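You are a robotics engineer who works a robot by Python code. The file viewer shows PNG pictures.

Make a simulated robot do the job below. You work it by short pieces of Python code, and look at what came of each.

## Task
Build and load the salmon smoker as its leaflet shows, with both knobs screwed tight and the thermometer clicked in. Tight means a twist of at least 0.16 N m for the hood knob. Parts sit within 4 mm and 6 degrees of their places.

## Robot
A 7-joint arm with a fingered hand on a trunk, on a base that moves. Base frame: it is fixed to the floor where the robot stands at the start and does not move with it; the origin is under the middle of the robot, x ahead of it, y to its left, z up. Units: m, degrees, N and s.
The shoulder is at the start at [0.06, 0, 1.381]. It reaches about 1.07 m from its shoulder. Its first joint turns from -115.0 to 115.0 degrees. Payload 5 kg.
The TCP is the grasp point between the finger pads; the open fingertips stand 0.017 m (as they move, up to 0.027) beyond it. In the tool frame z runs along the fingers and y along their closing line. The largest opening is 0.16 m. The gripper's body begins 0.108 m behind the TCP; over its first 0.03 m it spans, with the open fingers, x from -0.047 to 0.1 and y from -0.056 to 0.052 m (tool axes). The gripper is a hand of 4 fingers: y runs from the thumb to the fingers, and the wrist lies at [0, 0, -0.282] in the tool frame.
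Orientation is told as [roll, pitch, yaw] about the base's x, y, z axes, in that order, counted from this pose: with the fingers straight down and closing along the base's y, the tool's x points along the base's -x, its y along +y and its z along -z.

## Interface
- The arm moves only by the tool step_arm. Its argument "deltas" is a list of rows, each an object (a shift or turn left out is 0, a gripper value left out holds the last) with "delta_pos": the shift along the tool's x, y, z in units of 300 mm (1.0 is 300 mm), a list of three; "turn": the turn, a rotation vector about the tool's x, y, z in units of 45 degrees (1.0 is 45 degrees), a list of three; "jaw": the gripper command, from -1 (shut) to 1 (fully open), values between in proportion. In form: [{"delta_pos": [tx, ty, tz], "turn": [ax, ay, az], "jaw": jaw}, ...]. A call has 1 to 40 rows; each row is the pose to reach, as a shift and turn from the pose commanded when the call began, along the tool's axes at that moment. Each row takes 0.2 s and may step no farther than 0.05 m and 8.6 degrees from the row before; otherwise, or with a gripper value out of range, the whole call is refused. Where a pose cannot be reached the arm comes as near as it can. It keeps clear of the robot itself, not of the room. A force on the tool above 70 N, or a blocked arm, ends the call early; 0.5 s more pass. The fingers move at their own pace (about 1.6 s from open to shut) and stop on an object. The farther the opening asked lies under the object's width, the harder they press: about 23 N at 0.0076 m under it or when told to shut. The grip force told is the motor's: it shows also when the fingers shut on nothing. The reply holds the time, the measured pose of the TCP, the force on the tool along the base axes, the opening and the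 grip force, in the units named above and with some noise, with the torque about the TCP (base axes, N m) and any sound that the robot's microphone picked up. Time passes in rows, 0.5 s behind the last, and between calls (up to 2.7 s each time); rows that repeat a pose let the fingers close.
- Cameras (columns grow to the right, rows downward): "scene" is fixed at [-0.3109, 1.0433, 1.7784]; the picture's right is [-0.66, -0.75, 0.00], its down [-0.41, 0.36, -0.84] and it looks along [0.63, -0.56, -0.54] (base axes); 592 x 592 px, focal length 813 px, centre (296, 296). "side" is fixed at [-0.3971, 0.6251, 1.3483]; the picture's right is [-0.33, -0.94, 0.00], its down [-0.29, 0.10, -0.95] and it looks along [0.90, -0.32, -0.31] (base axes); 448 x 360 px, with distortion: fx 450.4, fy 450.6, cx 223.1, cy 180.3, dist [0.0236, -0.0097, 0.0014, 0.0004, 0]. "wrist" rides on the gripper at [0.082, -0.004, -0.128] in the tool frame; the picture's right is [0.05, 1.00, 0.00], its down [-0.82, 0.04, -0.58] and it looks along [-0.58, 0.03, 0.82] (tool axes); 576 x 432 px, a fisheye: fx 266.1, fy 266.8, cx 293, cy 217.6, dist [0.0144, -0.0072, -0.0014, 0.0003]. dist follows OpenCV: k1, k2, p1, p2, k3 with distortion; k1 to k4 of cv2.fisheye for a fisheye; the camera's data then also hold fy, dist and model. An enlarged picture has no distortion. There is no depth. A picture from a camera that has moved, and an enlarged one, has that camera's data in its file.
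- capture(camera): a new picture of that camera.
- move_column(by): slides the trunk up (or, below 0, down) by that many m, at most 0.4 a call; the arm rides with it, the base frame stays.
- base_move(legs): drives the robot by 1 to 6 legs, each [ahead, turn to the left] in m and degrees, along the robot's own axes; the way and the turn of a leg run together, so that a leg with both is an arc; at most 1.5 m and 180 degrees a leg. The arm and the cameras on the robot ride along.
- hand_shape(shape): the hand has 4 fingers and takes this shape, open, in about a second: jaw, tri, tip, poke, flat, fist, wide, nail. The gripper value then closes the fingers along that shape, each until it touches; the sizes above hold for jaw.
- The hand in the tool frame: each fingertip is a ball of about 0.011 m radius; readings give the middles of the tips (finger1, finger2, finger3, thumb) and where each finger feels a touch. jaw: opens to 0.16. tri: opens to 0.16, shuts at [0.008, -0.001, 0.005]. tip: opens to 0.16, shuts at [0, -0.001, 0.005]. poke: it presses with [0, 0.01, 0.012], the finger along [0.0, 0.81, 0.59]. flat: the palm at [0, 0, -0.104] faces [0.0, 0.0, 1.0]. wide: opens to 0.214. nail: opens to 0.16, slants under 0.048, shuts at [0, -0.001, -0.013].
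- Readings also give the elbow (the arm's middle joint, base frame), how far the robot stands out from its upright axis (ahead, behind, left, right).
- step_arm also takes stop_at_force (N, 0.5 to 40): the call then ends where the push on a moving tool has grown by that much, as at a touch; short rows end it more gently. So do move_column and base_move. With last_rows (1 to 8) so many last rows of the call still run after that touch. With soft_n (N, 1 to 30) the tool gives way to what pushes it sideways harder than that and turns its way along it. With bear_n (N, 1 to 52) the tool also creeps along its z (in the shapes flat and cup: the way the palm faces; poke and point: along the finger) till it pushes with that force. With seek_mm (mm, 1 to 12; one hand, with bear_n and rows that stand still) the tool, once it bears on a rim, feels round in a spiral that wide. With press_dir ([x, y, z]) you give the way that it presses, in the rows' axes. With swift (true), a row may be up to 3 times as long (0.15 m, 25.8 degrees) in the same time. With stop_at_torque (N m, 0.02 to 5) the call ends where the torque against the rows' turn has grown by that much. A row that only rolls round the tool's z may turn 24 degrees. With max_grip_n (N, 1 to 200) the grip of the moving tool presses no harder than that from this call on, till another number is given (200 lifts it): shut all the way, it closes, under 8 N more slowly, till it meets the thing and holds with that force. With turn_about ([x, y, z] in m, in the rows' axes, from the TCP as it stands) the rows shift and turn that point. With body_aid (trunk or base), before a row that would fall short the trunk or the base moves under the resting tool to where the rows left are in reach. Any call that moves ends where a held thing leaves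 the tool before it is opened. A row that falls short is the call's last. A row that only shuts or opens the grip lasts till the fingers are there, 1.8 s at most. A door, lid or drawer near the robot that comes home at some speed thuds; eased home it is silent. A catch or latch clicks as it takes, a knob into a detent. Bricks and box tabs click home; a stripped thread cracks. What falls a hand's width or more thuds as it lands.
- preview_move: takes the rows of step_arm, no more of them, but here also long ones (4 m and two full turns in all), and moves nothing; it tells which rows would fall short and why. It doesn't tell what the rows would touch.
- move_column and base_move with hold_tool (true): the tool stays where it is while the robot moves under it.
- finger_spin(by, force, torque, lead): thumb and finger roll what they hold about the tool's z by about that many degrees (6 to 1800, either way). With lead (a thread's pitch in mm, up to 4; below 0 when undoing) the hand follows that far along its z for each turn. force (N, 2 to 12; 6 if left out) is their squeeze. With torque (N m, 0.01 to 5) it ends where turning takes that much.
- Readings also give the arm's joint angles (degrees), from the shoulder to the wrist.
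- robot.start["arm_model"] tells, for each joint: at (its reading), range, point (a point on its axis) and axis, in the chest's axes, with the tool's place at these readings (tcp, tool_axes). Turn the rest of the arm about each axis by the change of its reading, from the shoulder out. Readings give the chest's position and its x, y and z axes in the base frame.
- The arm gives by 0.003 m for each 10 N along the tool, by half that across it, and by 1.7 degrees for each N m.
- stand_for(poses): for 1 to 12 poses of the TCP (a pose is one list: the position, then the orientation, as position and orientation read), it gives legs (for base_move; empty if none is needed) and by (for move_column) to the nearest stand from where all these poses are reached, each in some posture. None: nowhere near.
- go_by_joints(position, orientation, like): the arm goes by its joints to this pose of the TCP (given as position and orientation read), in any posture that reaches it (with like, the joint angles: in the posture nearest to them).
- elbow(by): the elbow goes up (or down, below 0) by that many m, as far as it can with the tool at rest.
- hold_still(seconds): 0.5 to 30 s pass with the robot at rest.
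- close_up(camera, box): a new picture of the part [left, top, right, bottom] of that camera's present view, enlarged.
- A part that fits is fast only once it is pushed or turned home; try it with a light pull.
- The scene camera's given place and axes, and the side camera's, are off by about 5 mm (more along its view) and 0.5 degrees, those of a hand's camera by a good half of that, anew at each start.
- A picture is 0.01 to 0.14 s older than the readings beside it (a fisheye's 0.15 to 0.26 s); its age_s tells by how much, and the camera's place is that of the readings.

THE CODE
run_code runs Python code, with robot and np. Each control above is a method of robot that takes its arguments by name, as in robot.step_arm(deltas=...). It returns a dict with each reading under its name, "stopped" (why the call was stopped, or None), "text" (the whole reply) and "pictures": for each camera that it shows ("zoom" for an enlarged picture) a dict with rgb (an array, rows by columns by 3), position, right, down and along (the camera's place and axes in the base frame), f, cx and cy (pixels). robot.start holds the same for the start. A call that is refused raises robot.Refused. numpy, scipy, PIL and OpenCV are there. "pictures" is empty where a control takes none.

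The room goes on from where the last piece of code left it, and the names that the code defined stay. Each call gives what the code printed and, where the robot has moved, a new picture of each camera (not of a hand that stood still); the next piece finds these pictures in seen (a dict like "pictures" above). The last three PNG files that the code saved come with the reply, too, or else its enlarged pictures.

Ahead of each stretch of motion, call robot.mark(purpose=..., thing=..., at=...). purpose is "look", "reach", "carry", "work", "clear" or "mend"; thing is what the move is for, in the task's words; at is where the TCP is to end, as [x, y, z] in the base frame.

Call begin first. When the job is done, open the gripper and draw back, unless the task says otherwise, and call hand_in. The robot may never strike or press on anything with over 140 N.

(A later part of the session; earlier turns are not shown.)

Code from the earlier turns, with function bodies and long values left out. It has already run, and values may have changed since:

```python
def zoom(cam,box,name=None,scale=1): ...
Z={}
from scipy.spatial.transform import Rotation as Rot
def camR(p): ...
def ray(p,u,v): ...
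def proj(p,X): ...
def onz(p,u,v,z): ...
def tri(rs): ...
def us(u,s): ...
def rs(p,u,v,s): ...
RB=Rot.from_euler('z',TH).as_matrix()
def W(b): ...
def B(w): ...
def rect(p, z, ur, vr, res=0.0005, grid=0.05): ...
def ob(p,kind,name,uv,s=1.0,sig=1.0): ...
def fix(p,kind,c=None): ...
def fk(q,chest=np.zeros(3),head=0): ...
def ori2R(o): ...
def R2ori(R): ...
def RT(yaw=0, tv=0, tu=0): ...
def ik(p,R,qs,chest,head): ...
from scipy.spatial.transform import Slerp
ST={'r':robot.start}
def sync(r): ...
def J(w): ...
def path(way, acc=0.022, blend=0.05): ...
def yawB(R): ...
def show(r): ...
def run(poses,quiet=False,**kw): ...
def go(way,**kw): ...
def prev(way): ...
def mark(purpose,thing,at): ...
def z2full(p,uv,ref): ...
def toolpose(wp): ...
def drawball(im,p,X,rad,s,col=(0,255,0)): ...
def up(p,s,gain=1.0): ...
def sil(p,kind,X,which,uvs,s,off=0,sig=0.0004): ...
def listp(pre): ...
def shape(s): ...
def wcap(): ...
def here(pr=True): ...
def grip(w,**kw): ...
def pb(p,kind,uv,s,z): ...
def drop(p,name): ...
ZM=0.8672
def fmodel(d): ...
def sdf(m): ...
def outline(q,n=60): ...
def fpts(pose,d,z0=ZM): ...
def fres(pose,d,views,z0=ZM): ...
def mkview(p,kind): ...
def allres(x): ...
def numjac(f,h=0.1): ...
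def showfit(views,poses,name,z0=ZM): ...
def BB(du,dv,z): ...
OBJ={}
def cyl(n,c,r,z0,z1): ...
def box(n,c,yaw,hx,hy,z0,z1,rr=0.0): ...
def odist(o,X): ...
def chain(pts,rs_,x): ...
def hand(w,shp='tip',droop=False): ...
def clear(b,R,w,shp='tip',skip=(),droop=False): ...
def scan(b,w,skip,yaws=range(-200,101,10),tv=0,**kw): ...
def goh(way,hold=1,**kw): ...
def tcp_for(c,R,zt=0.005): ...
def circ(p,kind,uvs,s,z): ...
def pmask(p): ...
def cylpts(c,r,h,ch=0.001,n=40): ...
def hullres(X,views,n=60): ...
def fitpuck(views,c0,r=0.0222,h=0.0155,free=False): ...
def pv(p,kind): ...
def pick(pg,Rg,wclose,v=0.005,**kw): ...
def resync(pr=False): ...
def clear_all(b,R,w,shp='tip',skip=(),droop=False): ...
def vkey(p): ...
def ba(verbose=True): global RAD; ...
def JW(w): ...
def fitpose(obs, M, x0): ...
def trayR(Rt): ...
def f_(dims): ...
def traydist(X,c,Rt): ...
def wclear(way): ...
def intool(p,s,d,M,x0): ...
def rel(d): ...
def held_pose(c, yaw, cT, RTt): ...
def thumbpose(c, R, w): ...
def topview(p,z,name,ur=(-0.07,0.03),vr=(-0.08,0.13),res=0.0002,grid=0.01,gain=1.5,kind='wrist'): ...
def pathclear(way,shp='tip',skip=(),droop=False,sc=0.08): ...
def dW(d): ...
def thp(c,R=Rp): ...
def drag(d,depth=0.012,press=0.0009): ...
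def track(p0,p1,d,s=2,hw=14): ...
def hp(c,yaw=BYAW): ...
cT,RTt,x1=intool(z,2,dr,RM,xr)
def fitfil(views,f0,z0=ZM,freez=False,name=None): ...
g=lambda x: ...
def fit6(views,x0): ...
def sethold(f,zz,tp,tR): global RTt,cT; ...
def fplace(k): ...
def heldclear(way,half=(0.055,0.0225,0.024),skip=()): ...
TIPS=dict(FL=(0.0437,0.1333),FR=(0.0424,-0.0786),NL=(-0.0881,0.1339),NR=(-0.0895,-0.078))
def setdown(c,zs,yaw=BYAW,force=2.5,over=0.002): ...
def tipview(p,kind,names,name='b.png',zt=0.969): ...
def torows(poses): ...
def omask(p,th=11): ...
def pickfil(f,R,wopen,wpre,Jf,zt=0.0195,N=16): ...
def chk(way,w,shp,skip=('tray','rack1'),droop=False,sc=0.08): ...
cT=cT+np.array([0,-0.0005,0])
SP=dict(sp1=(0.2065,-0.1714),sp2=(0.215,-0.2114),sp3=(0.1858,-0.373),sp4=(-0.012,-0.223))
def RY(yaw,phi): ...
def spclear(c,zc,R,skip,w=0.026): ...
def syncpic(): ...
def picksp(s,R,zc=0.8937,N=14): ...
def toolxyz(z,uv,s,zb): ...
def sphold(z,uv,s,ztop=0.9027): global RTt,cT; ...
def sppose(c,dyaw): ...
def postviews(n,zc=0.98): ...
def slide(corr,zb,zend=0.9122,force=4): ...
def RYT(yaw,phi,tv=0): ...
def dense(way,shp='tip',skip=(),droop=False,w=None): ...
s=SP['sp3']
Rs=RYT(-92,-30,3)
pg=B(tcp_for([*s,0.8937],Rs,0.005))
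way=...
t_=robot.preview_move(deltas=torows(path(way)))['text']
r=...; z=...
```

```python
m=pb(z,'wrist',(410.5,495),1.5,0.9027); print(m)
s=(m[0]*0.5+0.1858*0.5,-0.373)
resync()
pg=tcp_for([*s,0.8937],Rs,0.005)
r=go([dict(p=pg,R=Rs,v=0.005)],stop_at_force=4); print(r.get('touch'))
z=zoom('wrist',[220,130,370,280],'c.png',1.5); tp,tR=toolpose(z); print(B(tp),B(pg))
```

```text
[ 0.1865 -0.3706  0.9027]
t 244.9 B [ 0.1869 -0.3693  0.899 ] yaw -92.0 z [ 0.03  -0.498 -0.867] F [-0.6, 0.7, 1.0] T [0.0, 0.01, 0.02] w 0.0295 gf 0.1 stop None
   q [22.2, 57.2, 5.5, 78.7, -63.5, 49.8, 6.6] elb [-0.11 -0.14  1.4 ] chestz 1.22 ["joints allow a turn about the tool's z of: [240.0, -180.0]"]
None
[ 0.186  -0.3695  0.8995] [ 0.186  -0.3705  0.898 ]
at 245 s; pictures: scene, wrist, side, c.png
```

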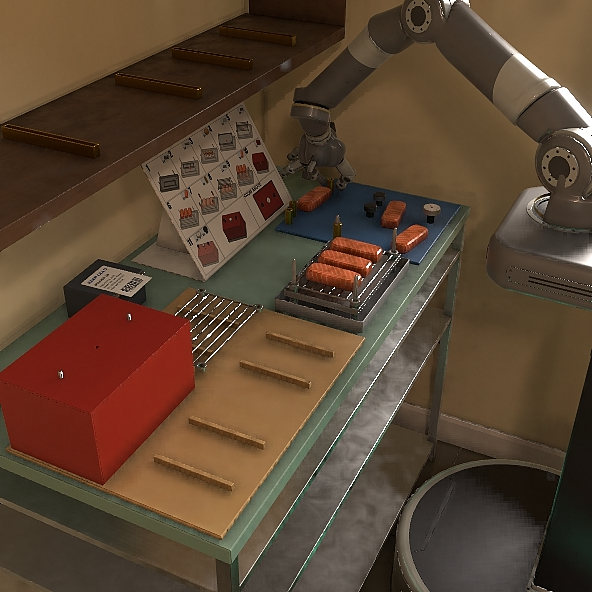

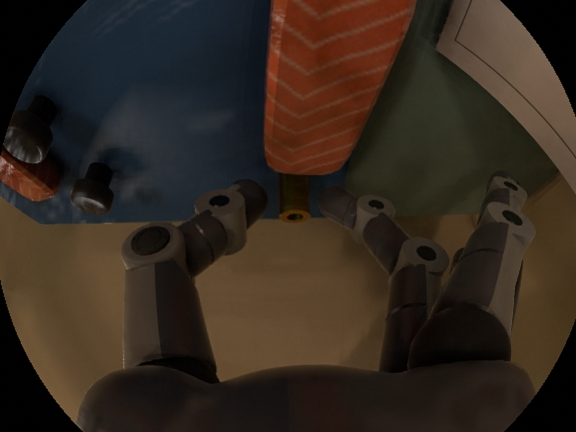

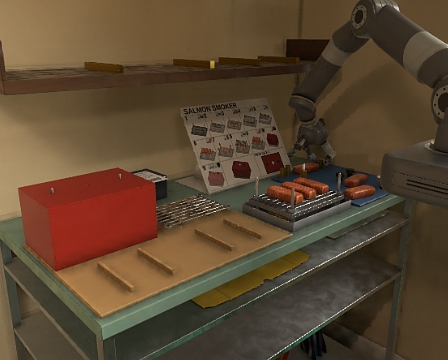

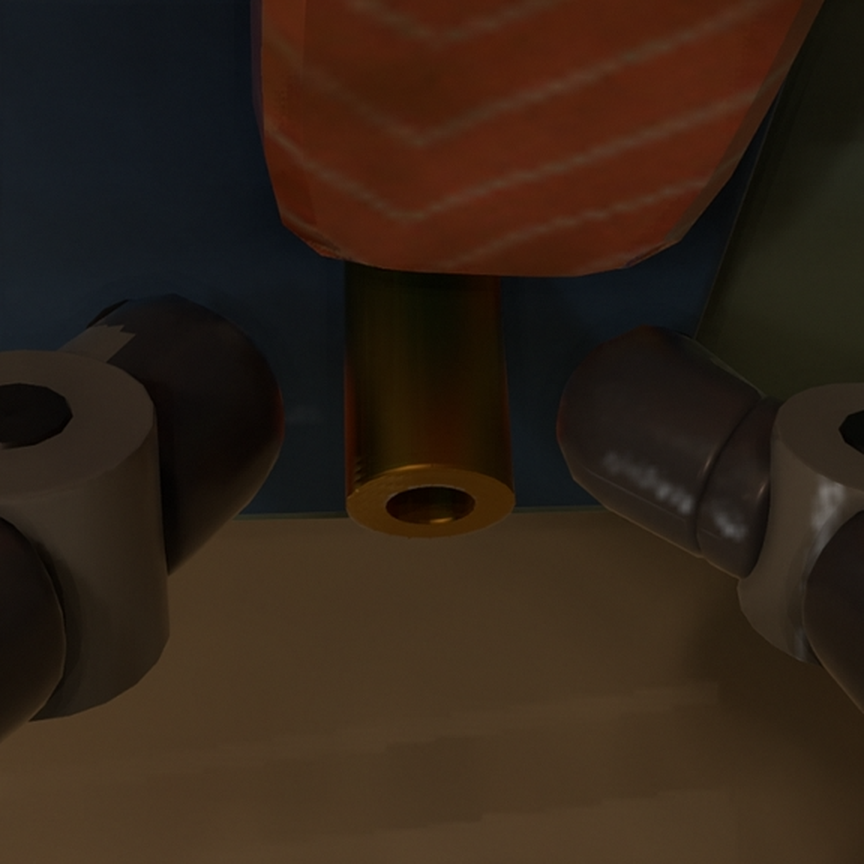

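```python
e=toolxyz(z,(431,502),1.5,0.9027); print(e, pb(z,'wrist',(431,502),1.5,0.9027))
p1=ST['p']+dW([0,-0.0007,-0.0005])+ST['R']@np.array([0,e[1]+0.0004,0])
r=run([(p1,ST['R'],J(0.021)),(p1,ST['R'],J(0.021)),(p1,ST['R'],-1),(p1,ST['R'],-1)],max_grip_n=14); print(r['fingertips'],r.get('touch'))
tp,tR,p=here()
z=zoom('wrist',[220,130,370,280],'c.png',1.5)
zd=zoom('side',[295,143,345,183],'b.png',2.0)
```

```text
[-0.0083  0.0011  0.0011] [ 0.1867 -0.3772  0.9027]
t 246.5 B [ 0.1871 -0.3711  0.8985] yaw -92.0 z [ 0.03  -0.498 -0.867] F [-0.7, 1.1, 0.1] T [-0.01, -0.02, 0.0] w 0.0183 gf 14.0 stop None
   q [22.2, 57.4, 5.5, 78.3, -63.5, 50.0, 6.3] elb [-0.11 -0.14  1.4 ] chestz 1.22 ['mean force: [0.17, -0.03, 0.11]', 'touch: [-, [0.0004, 0.0063, 0.0038], -, [-0.0001, -0.0099, 0.0024]]', "joints allow a turn about the tool's z of: [240.0, -180.0]"]
[[0.0308, 0.1033, 0.0002], [-0.0001, 0.0143, 0.0037], [-0.0305, 0.1048, 0.0001], [-0.0001, -0.0192, 0.0022]] [None, [0.0004, 0.0063, 0.0038], None, [-0.0001, -0.0099, 0.0024]]
actual B [ 0.1869 -0.3713  0.8983] yaw -92.03 z [ 0.0302 -0.4981 -0.8666]  cmd [ 0.1875 -0.3713  0.8976]
at 247 s; pictures: scene, wrist, side, c.png, b.png
```

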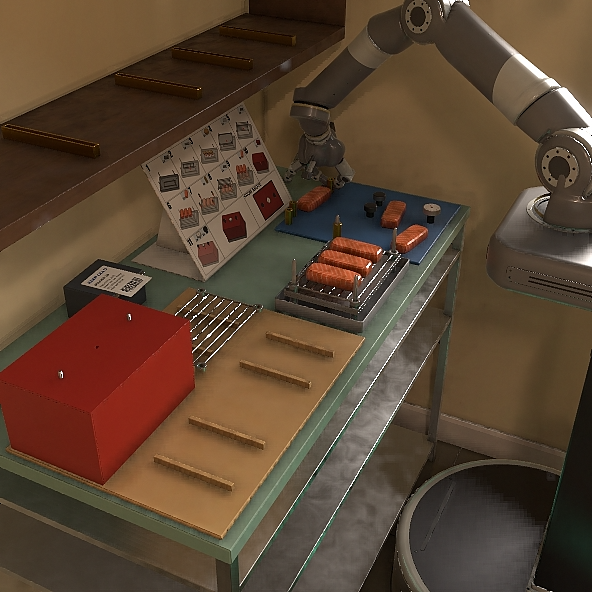

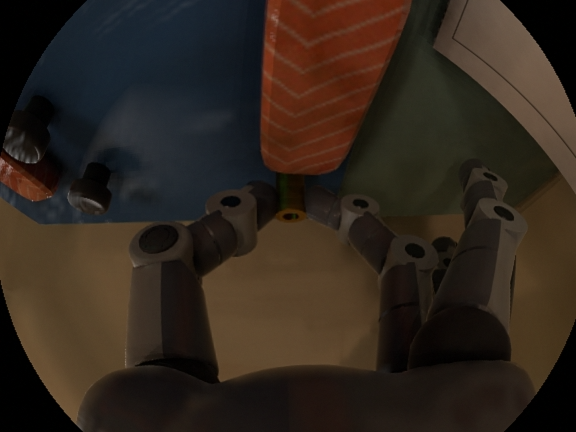

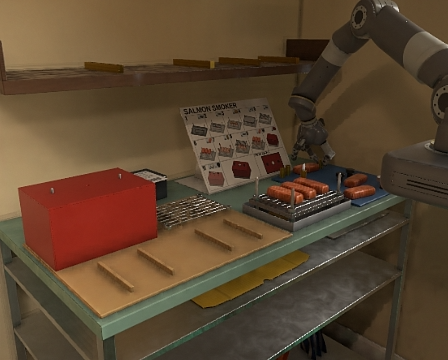

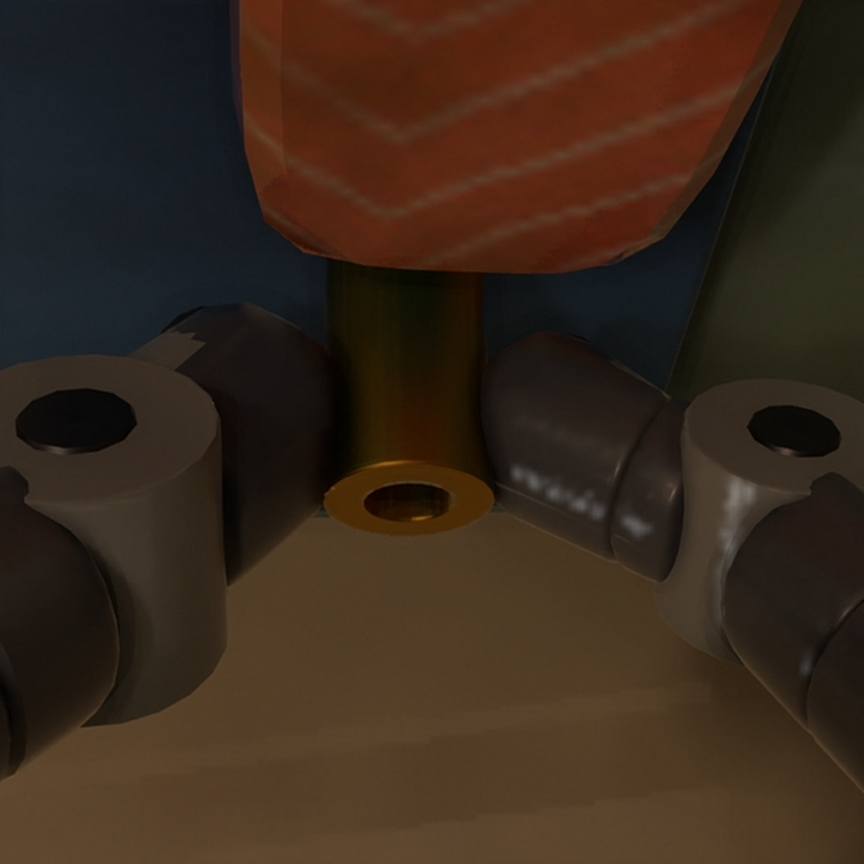

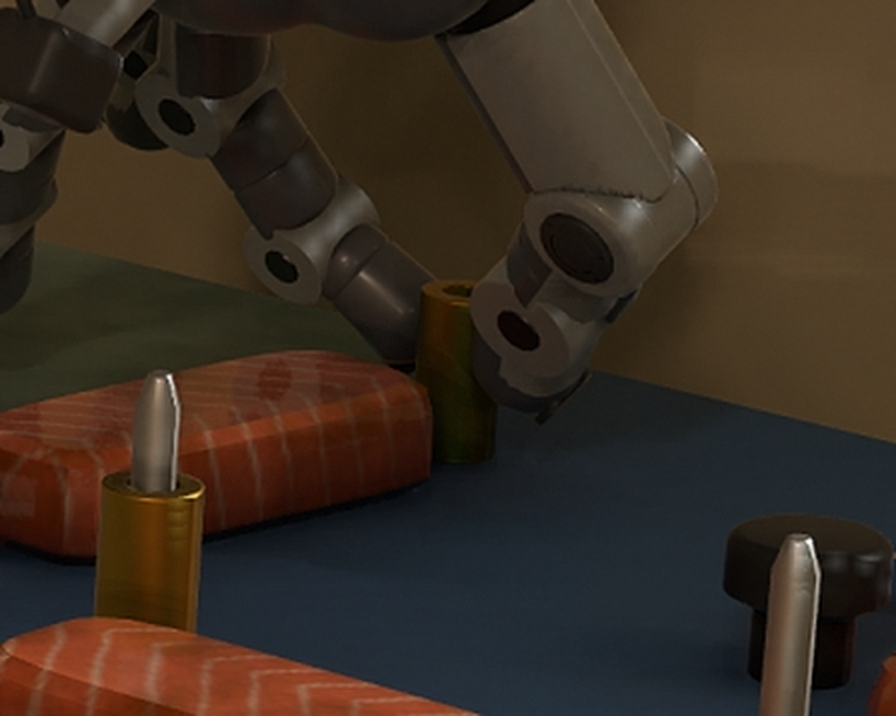

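```python
def sphold2(z,uvL,uvR,s):
    global cT,RTt
    f=fix(z,'wrist'); tp,tR=toolpose(z)
    o,a=ray(f,*us(np.array(uvL,float),s)); o,b=ray(f,*us(np.array(uvR,float),s))
    ang=np.arccos(a@b); d=0.009/np.sin(ang/2); m=(a+b)/np.linalg.norm(a+b)
    top=tR.T@(o+m*d-tp); RTt=tR.T@RB; up_=RTt[:,2]
    # axis must pass between the pads
    tt=[t for t in ST['r']['touch'] if t]; mid=np.mean(tt,0)
    off=(top-mid)-up_*((top-mid)@up_); print('dist',d,'top',top,'world',B(o+m*d),'above pads',(top-mid)@up_,'off',off)
    top=top-0.5*off; cT=top-0.0355*up_; print('bottom',cT,B(tp+tR@cT))
sphold2(z,(323,497),(496,497),1.5); del OBJ['sp3']
t=TIPS['FL']; dy=-10
b0=B(ST['p']+ST['R']@cT)
way=[dict(**hp(b0+[-0.003,-0.004,0.012],0),v=0.01,b=0.008),dict(**hp([0.11,-0.37,0.93],0),v=0.04,b=0.04),dict(**hp([0.10,-0.1,1.0],dy/2),b=0.06),dict(**hp([t[0]+0.004,t[1]-0.004,1.0],dy),b=0.02),dict(**hp([*t,0.975],dy),v=0.01)]
print(dense(way,droop=True,w=0.018,skip=('tipFL',))); b=heldclear(way,(0.007,0.007,0.035),skip=('rack1','tray'))
print(clear_all(B(hp([*t,0.9132],dy)['p']),hp([*t,0.9132],dy)['R'],0.03,'tip',skip=('tipFL',),droop=True))
t_=robot.preview_move(deltas=torows(path(way)))['text']; print(t_[:200])
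```

```text
dist 0.15010830746522114 top [-0.003  -0.0015 -0.0056] world [ 0.1851 -0.3711  0.9046] above pads 0.00915877538884724 off [ 0.0013 -0.0002 -0.0008]
bottom [ 0.0139 -0.0033  0.0255] [ 0.1851 -0.3719  0.8691]
[('F', 16.1), ('shelf', 30.3), ('tipFR', 47.4), ('f1L', 59.8)]
held clearance [('tipFL', np.float64(6.0)), ('F', np.float64(11.5)), ('f1L', np.float64(47.8)), ('tipFR', np.float64(48.7))]
[('rack1', np.float64(13.9)), ('f1L', np.float64(15.9)), ('tray', np.float64(22.3))]
every row is in reach
fingertips at the last pose, as now bent (base frame): [[0.818, 0.168, 0.997], [0.735, 0.124, 1.003], [0.827, 0.117, 1.027], [0.701, 0.118, 1.002]]
at 247 s; pictures: scene, wrist, side
```

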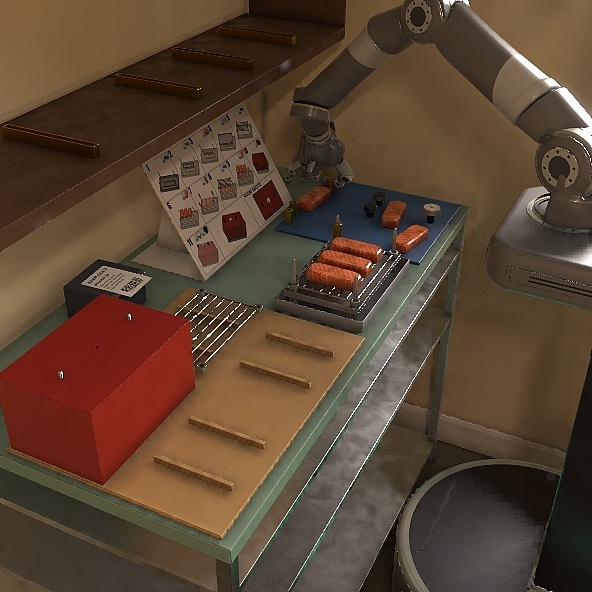

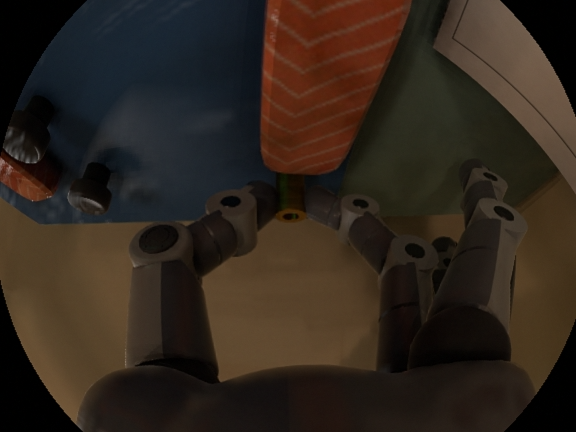

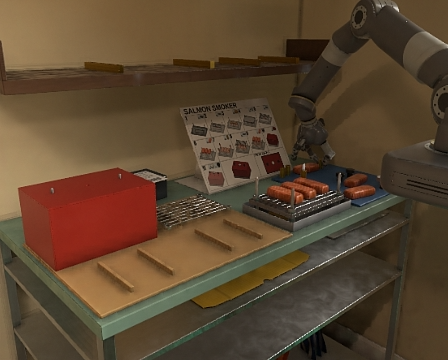

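```python
cT=cT+RTt@np.array([0.0004,-0.001,-0.0015])
b0=B(ST['p']+ST['R']@cT)
way=[dict(**hp(b0+[-0.003,-0.004,0.012],0),v=0.01,b=0.008),dict(**hp([0.11,-0.37,0.93],0),v=0.04,b=0.04),dict(**hp([0.10,-0.1,1.0],dy/2),b=0.06),dict(**hp([t[0]+0.004,t[1]-0.004,1.0],dy),b=0.02),dict(**hp([*t,0.975],dy),v=0.01)]
mark('carry','spacer',hp([*t,0.9135],dy)['p'])
r=goh(way,1); print(r.get('touch'))
tp,tR,p=here(); print('bottom',B(tp+tR@cT),B(np.array(r['position'])+ori2R(r['orientation'])@cT),t)
z=zoom('wrist',[220,100,370,250],'c.png',1.5)
postviews('FL')
```

```text
t 250.7 B [0.0428 0.1345 1.007 ] yaw -102.1 z [-0.054 -0.49  -0.87 ] F [-0.5, -0.9, 0.0] T [0.02, 0.0, -0.02] w 0.0183 gf 14.9 stop None
   q [-17.1, 37.9, 18.2, 99.4, -59.9, 82.0, 42.6] elb [-0.18  0.08  1.51] chestz 1.2204 ['touch: [-, [0.0, 0.0072, 0.0042], -, [0.0, -0.0099, 0.0028]]', "joints allow a turn about the tool's z of: [230.0, -220.0]"]
[None, [0.0, 0.0072, 0.0042], None, [0.0, -0.0099, 0.0028]]
actual B [0.0427 0.1334 1.0068] yaw -102.04 z [-0.0554 -0.4918 -0.8689]  cmd [0.0453 0.1346 1.0057]
bottom [0.0411 0.1322 0.9761] [0.0413 0.1334 0.9763] (0.0437, 0.1333)
at 251 s; pictures: scene, wrist, side, c.png, a.png
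```

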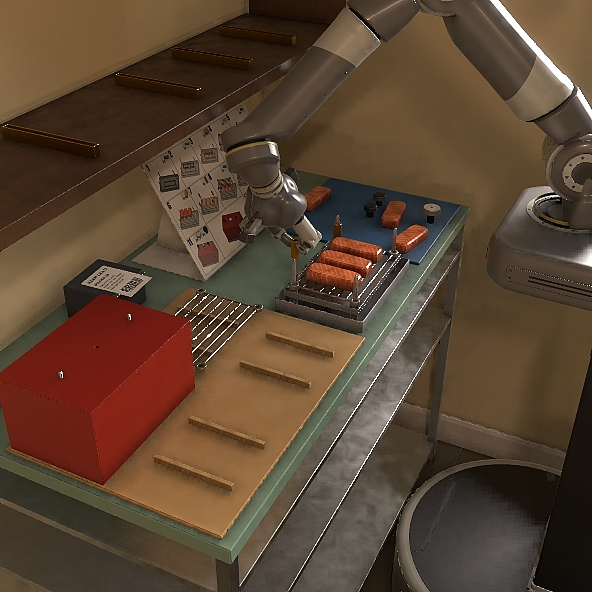

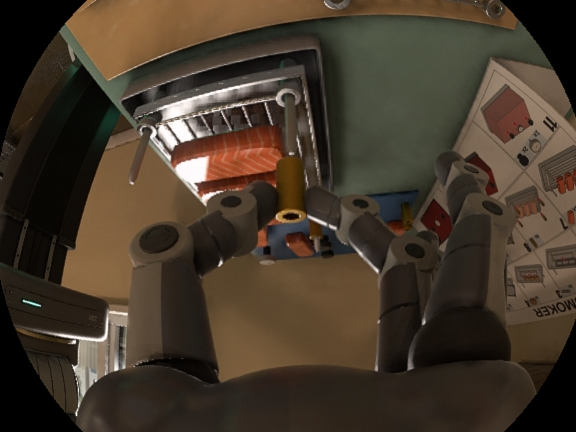

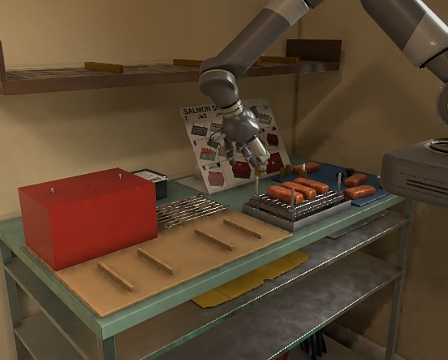

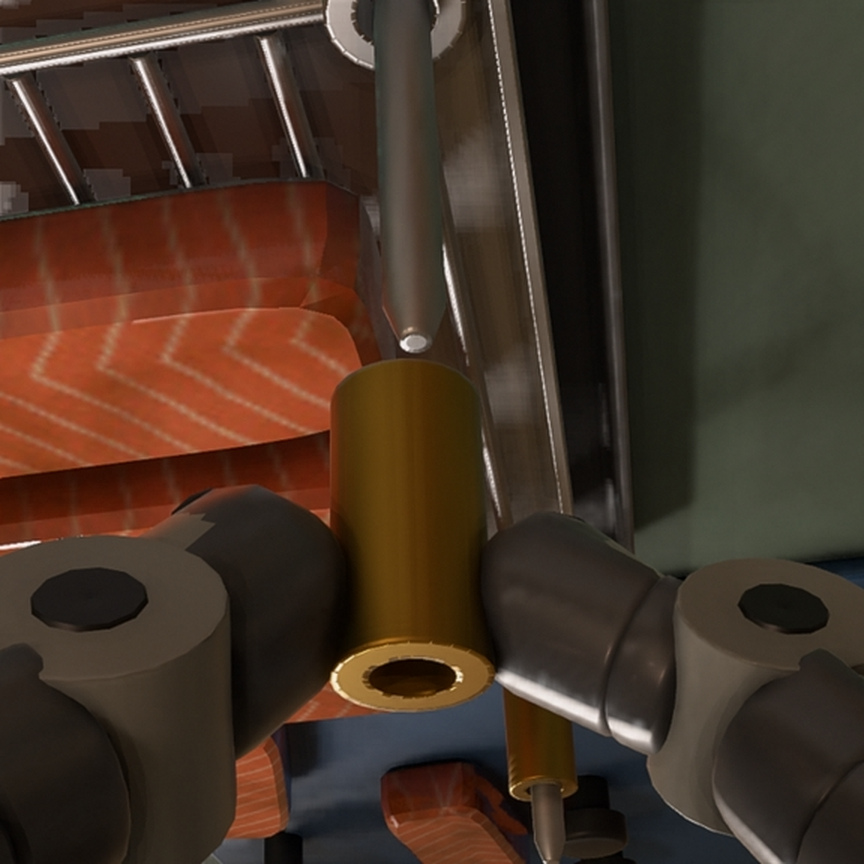

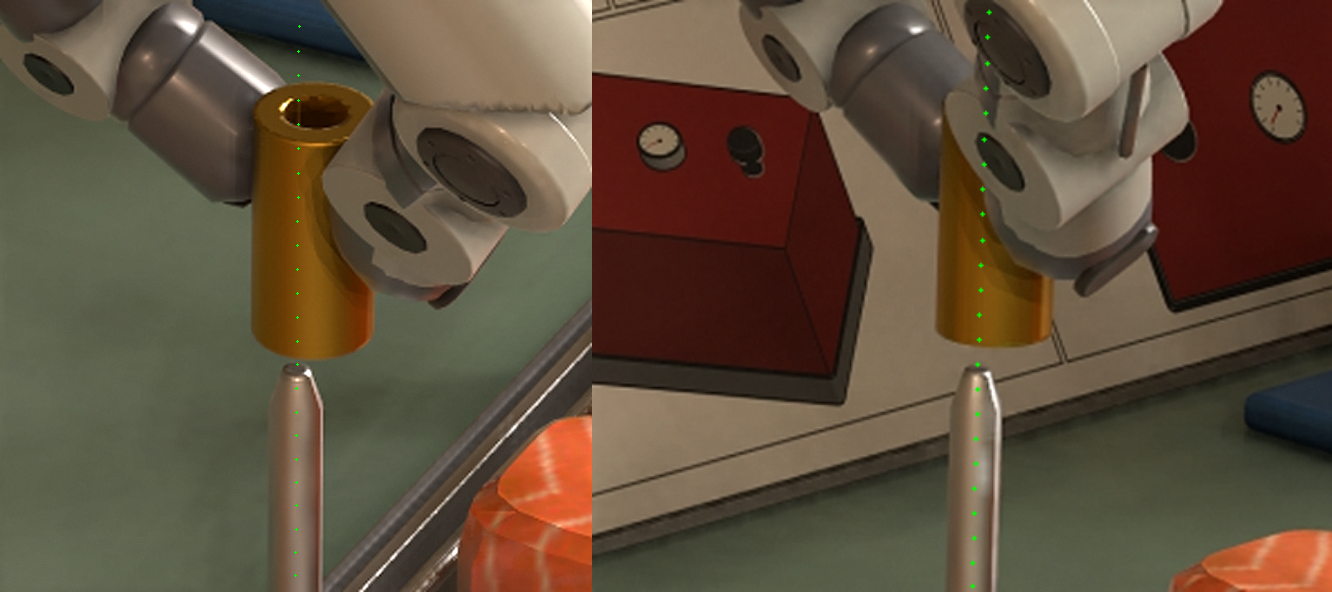

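```python
r,zb=slide((0.0018,0.0017),0.976)
postviews('FL',0.94)
```

```text
t 253.4 B [0.0453 0.1358 0.9685] yaw -102.1 z [-0.052 -0.489 -0.871] F [1.0, -2.3, -0.7] T [0.02, -0.01, -0.02] w 0.018 gf 14.2 stop stopped in row 11: the force on the tool changed by as much as was asked; the commanded pose now lies on the row's line, as far along as the tool got
   q [-17.9, 42.1, 17.3, 99.0, -60.2, 78.2, 46.3] elb [-0.16  0.09  1.48] chestz 1.2204 ['touch: [-, [0.0004, 0.0067, 0.0042], -, [-0.0003, -0.0084, 0.0028]]', "joints allow a turn about the tool's z of: [220.0, -220.0]", "stopped in row 11: the force on the tool changed by as much as was asked; the commanded pose now lies on the row's line, as far along as the tool got"]
bottom [0.0423 0.134  0.9377] [None, [0.0004, 0.0067, 0.0042], None, [-0.0003, -0.0084, 0.0028]]
at 253 s; pictures: scene, wrist, side, a.png
```

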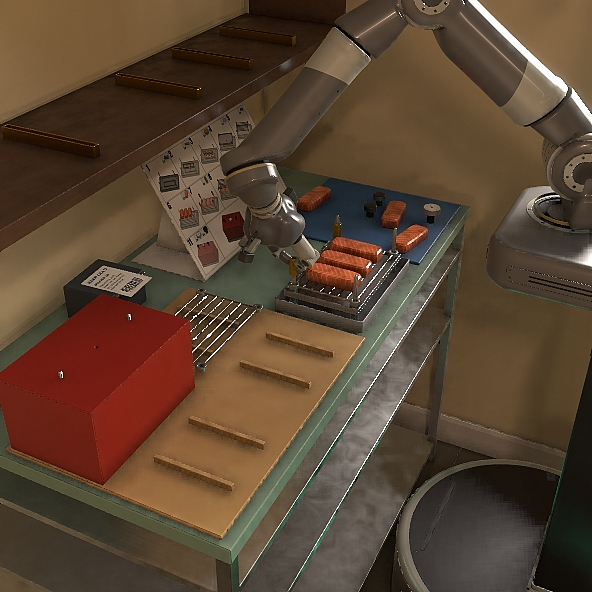

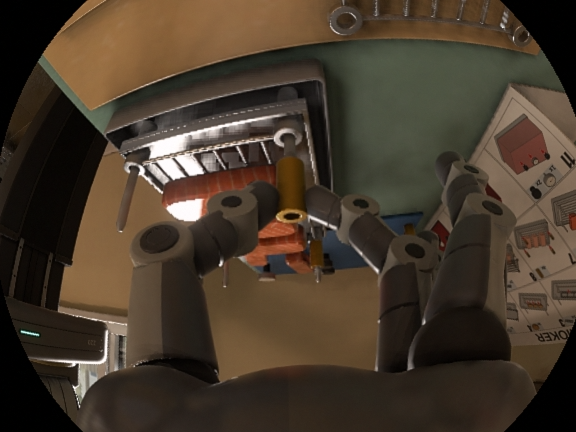

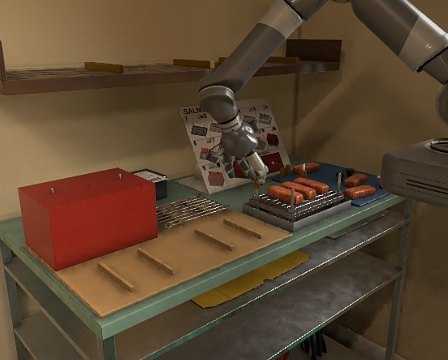

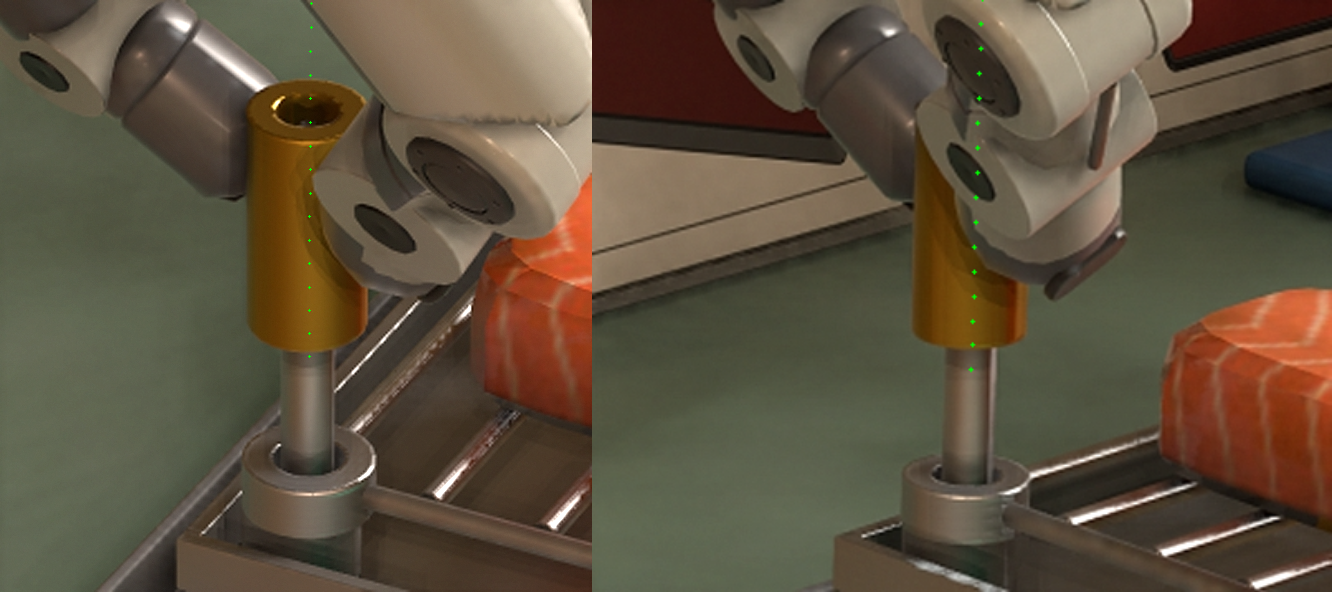

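```python
p0=ST['p']+dW([0,-0.0008,0])
r=go([dict(p=p0+dW([0,0,-0.004]),v=0.004,b=0),dict(p=p0+dW([0,0,-0.02]),v=0.005,b=0),dict(p=p0+dW([0,0,-0.0245]),v=0.0025)],stop_at_force=5)
tp,tR,p=here(False); print(B(tp+tR@cT))
postviews('FL',0.935)
```

```text
t 255.1 B [0.045  0.1353 0.9441] yaw -102.1 z [-0.052 -0.489 -0.871] F [1.8, -2.3, 3.4] T [-0.03, 0.0, 0.0] w 0.018 gf 14.0 stop None
   q [-18.4, 44.6, 16.8, 98.9, -60.5, 75.8, 48.7] elb [-0.15  0.09  1.47] chestz 1.2204 ['touch: [-, [0.0004, 0.006, 0.0042], -, [0.0004, -0.009, 0.0034]]', "joints allow a turn about the tool's z of: [210.0, -220.0]"]
[0.0427 0.1336 0.914 ]
at 255 s; pictures: scene, wrist, side, a.png
```

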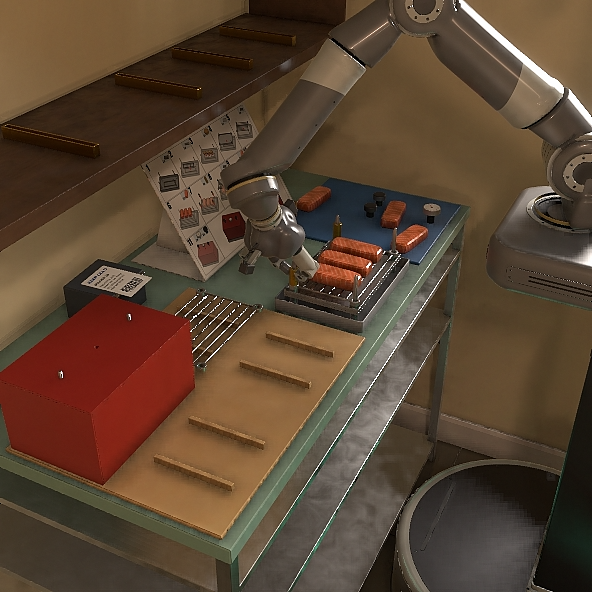

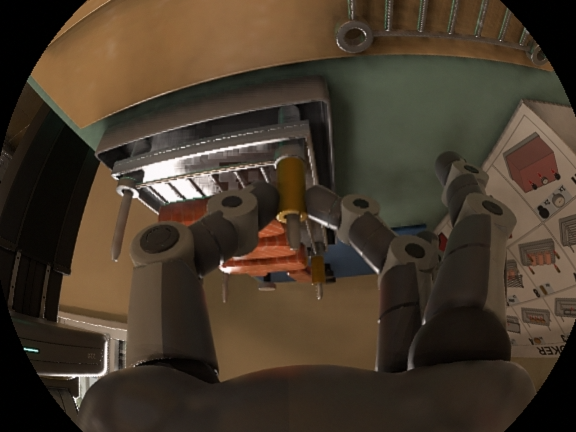

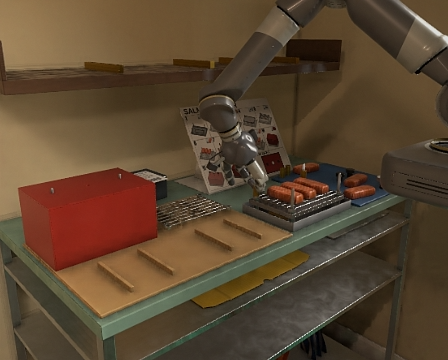

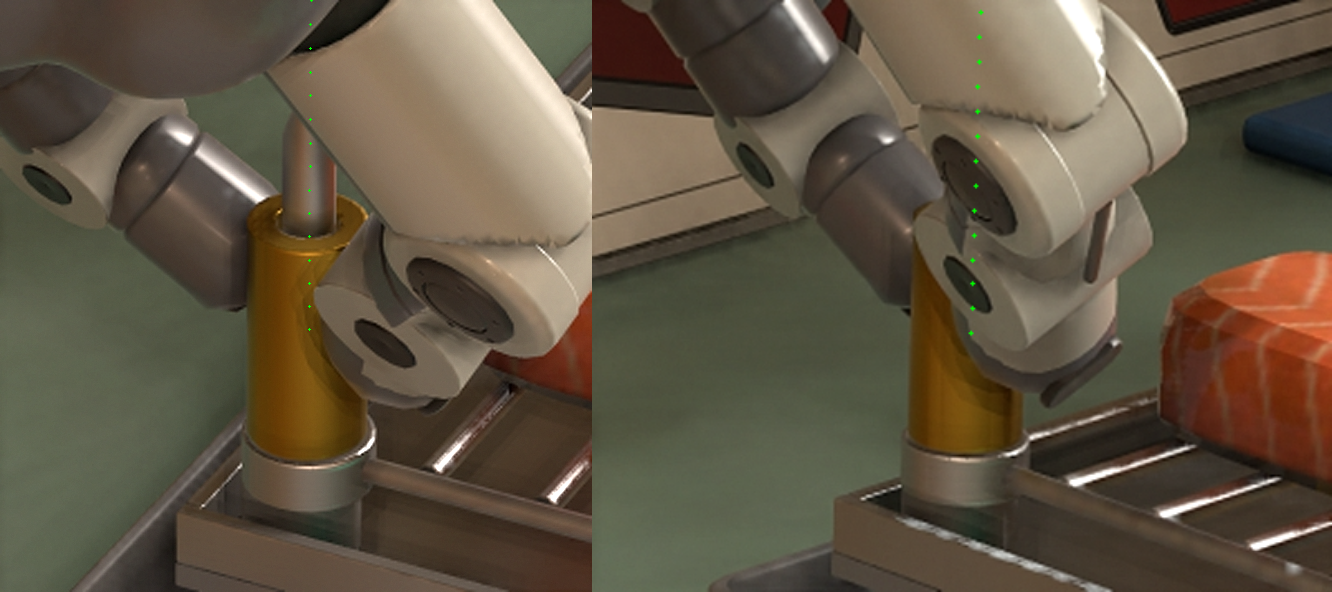

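```python
mark('clear','spacer',ST['p']+dW([0,0,0.06]))
r=run([(ST['p']+dW([0,-0.0003,0.0005]),ST['R'],J(0.03))]*2,quiet=True); print(r.get('touch'))
cyl('sFL',TIPS['FL'],0.009,0.913,0.9487)
resync()
s=SP['sp1']
def RYX(yaw,phi,ps=0): return RY(yaw,phi)@Rot.from_euler('x',ps,degrees=True).as_matrix()
Rs=RYX(-240,25,-2.5); print('thumb-finger dz',(RB.T@Rs@np.array([0,-0.039,-0.002]))[2])
pg=B(tcp_for([*s,0.8937],Rs,0.005))
Rm=Slerp([0,1],Rot.from_matrix([ST['R'],Rs]))(0.6).as_matrix()
way=[dict(p=ST['p']+dW([0,0,0.06]),v=0.03,b=0.025),dict(p=W([0.11,-0.03,1.01]),R=Rm,b=0.05),dict(p=W(pg+[-0.02,0.01,0.07]),R=Rs,b=0.04),dict(p=W(pg+[0,0,0.028]),v=0.02)]
print(dense(way,skip=('tipFL','sFL')),spclear(s,0.8937,Rs,('sp1',),0.03))
t_=robot.preview_move(deltas=torows(path(way)))['text']; print(t_[:200])
```

```text
None
thumb-finger dz 0.00026911933872559755
[('sp1', 13.9), ('shelf', 16.1), ('f1L', 22.9), ('f1M', 63.8)] (np.float64(0.01786416661470413), 'leaflet')
every row is in reach
fingertips at the last pose, as now bent (base frame): [[0.928, -0.203, 0.958], [0.974, -0.115, 0.923], [0.888, -0.168, 0.929], [1.005, -0.073, 0.922]]
at 258 s; pictures: scene, wrist, side
```

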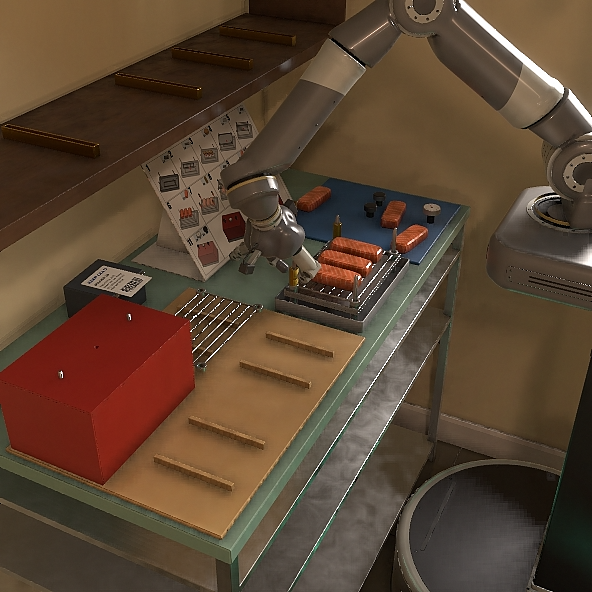

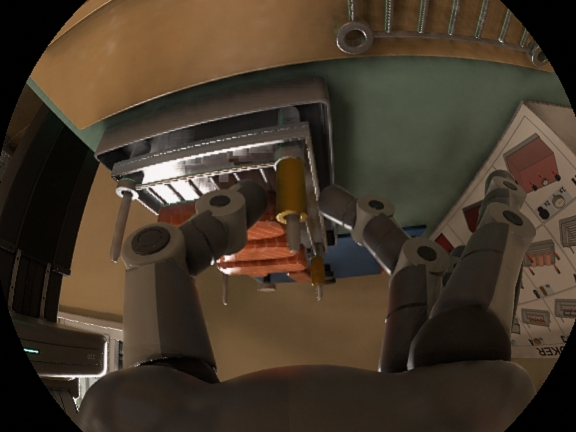

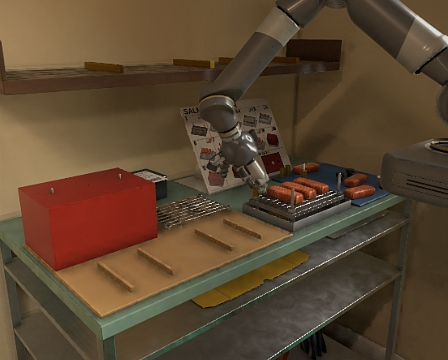

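```python
d=dense(way,skip=('sFL',)); print(d)
if d[0][1]>7:
    mark('reach','spacer',W(pg))
    r=goh(way,1); print(r['fingertips'],r.get('touch'))
    tp,tR,p=here()
    z=zoom('wrist',[200,100,380,280],'c.png',1.5)
```

```text
[('tipFL', 10.5), ('sp1', 13.9), ('shelf', 16.1)]
t 263.2 B [ 0.2073 -0.1683  0.9267] yaw 118.9 z [ 0.174 -0.392 -0.903] F [-0.1, 0.6, 0.7] T [0.0, 0.0, -0.01] w 0.0311 gf 0.0 stop None
   q [-5.8, 47.5, -12.9, 93.3, -35.0, 35.3, 159.6] elb [-0.12  0.01  1.45] chestz 1.2208 ["joints allow a turn about the tool's z of: [90.0, -350.0]"]
[[0.0307, 0.1246, -0.0146], [-0.0002, 0.0247, 0.0063], [-0.0302, 0.1238, -0.0156], [-0.0002, -0.027, 0.0041]] None
actual B [ 0.2054 -0.1688  0.9263] yaw 118.99 z [ 0.1737 -0.3881 -0.9051]  cmd [ 0.2056 -0.1695  0.9262]
at 263 s; pictures: scene, wrist, side, c.png
```

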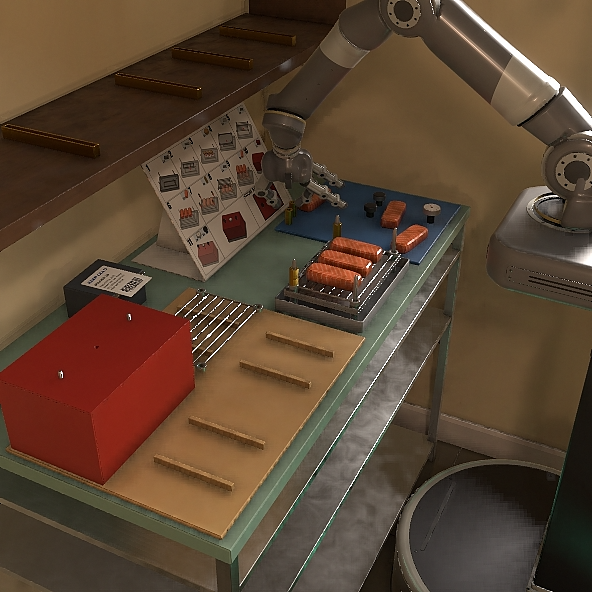

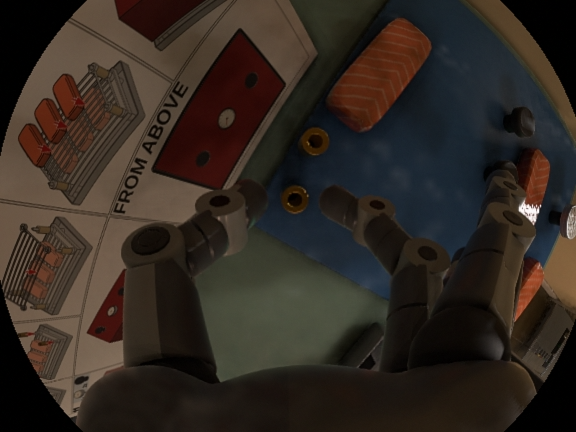

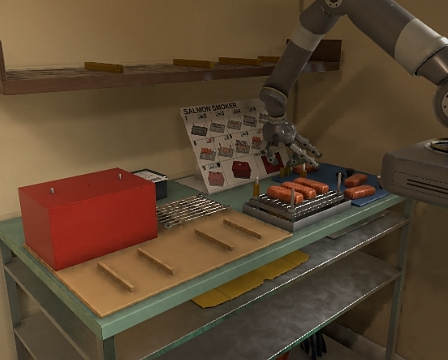

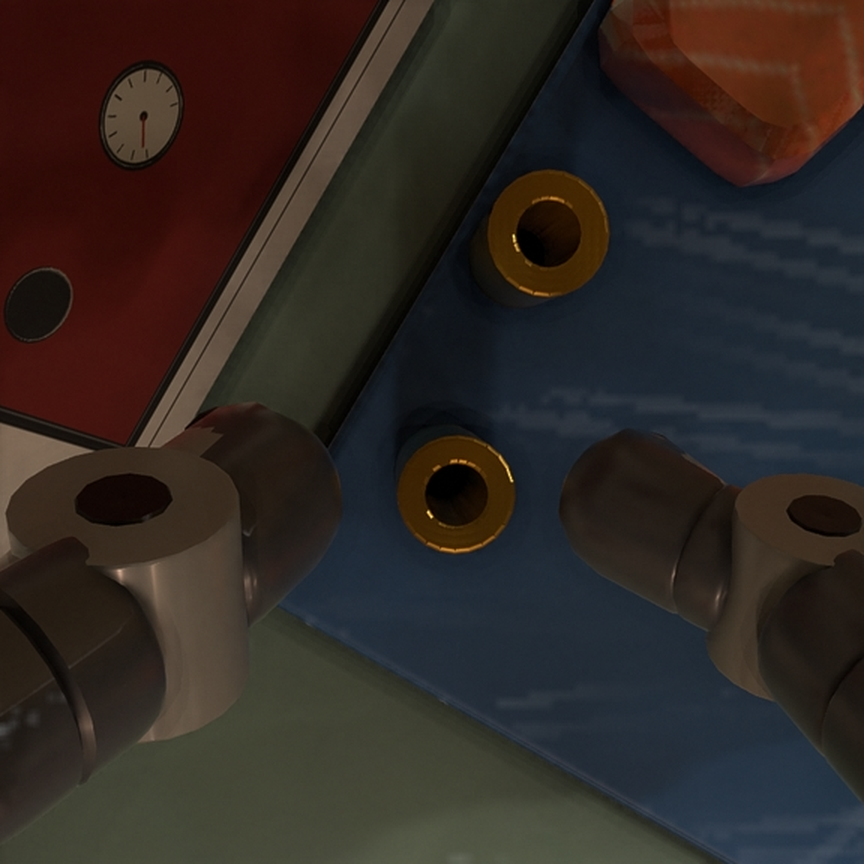

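```python
Z['sp12']=z; Z['dial']=zoom('wrist',[196,88,256,148])
rd=B(ST['r']['position'])-B(tp)
s=pb(z,'wrist',(456.5,493.5),1.5,0.9027); s2=pb(z,'wrist',(548,234),1.5,0.9027); print(s,s2,rd)
s=s[:2]+0.4*rd[:2]; SP['sp2']=tuple(s2[:2]+0.4*rd[:2])
r=picksp(s,Rs)
z=zoom('wrist',[220,130,370,280],'c.png',1.5)
```

```text
[ 0.204  -0.1709  0.9027] [ 0.2124 -0.2108  0.9027] [0.0018 0.0006 0.0004]
t 264.9 B [ 0.2037 -0.1706  0.8979] yaw 118.9 z [ 0.174 -0.392 -0.903] F [0.2, -0.1, -0.2] T [0.01, -0.01, -0.02] w 0.0311 gf 0.0 stop None
   q [-9.9, 51.2, -18.5, 93.2, -26.4, 31.2, 156.6] elb [-0.11  0.03  1.43] chestz 1.2204 ["joints allow a turn about the tool's z of: [90.0, -350.0]"]
at 265 s; pictures: scene, wrist, side, c.png
```

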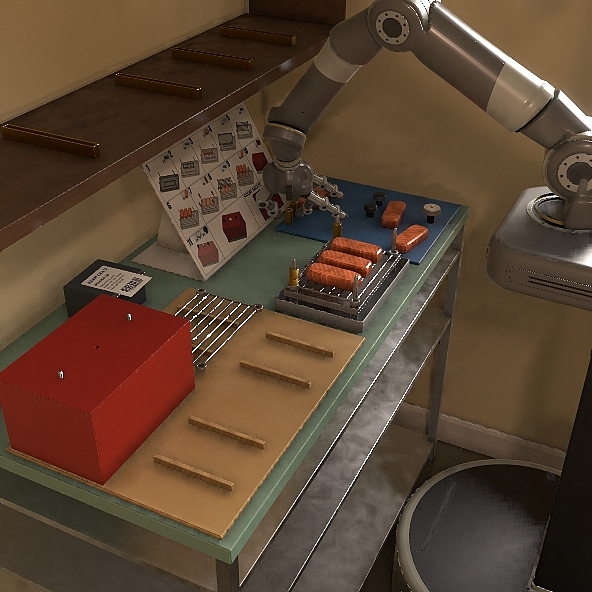

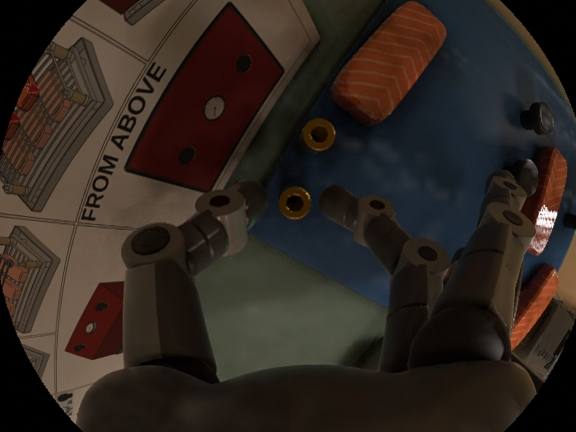

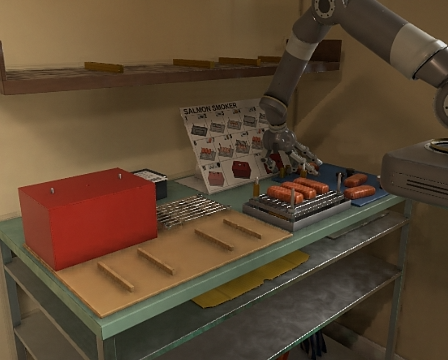

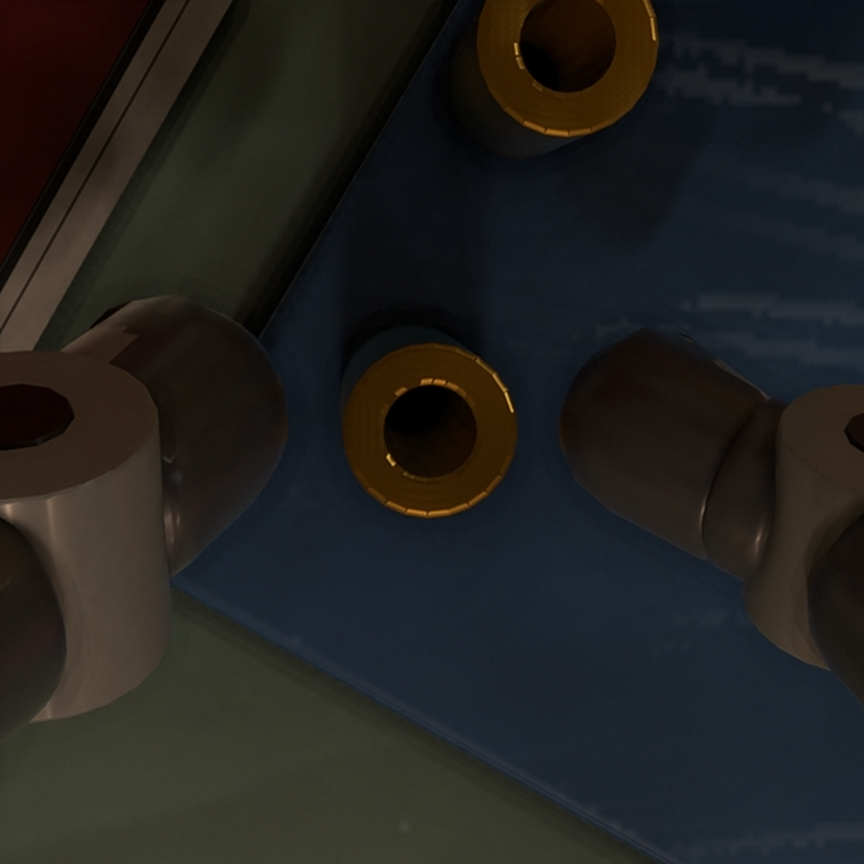

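```python
def centre_pinch(z,uv,s,ztop=0.9027,wpre=0.021,N=14,mid=(0,-0.0005,0.005)):
    tp,tR=toolpose(z); top=toolxyz(z,uv,s,ztop); up_=tR.T@np.array([0,0,1.]); d=top-np.array(mid); off=d-up_*(d@up_); print('off',off,'above',d@up_)
    p1=rel(off)
    r=run([(p1,ST['R'],J(wpre)),(p1,ST['R'],J(wpre)),(p1,ST['R'],-1),(p1,ST['R'],-1)],max_grip_n=N); print(r['fingertips'],r.get('touch')); return r
r=centre_pinch(z,(430,430.5),1.5)
z=zoom('wrist',[220,130,370,280],'c.png',1.5)
zd=zoom('side',[258,150,308,190],'b.png',2.0)
```

```text
off [-0.0001  0.0005 -0.    ] above 0.009288312227390062
t 266.6 B [ 0.2033 -0.1701  0.8971] yaw 118.9 z [ 0.174 -0.392 -0.903] F [0.0, 0.2, 0.2] T [-0.04, 0.0, -0.01] w 0.0185 gf 13.9 stop None
   q [-9.8, 51.1, -18.6, 93.3, -26.5, 31.0, 156.6] elb [-0.11  0.03  1.43] chestz 1.2204 ['mean force: [-0.04, 0.13, -0.01]', 'touch: [-, [0.0009, 0.0082, 0.0047], -, [0.0014, -0.0088, 0.0034]]', "joints allow a turn about the tool's z of: [90.0, -350.0]"]
[[0.0303, 0.1072, -0.0018], [0.0003, 0.0159, 0.0051], [-0.0299, 0.1067, -0.0013], [0.0005, -0.0194, 0.0038]] [None, [0.0009, 0.0082, 0.0047], None, [0.0014, -0.0088, 0.0034]]
at 267 s; pictures: scene, wrist, side, c.png, b.png
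```

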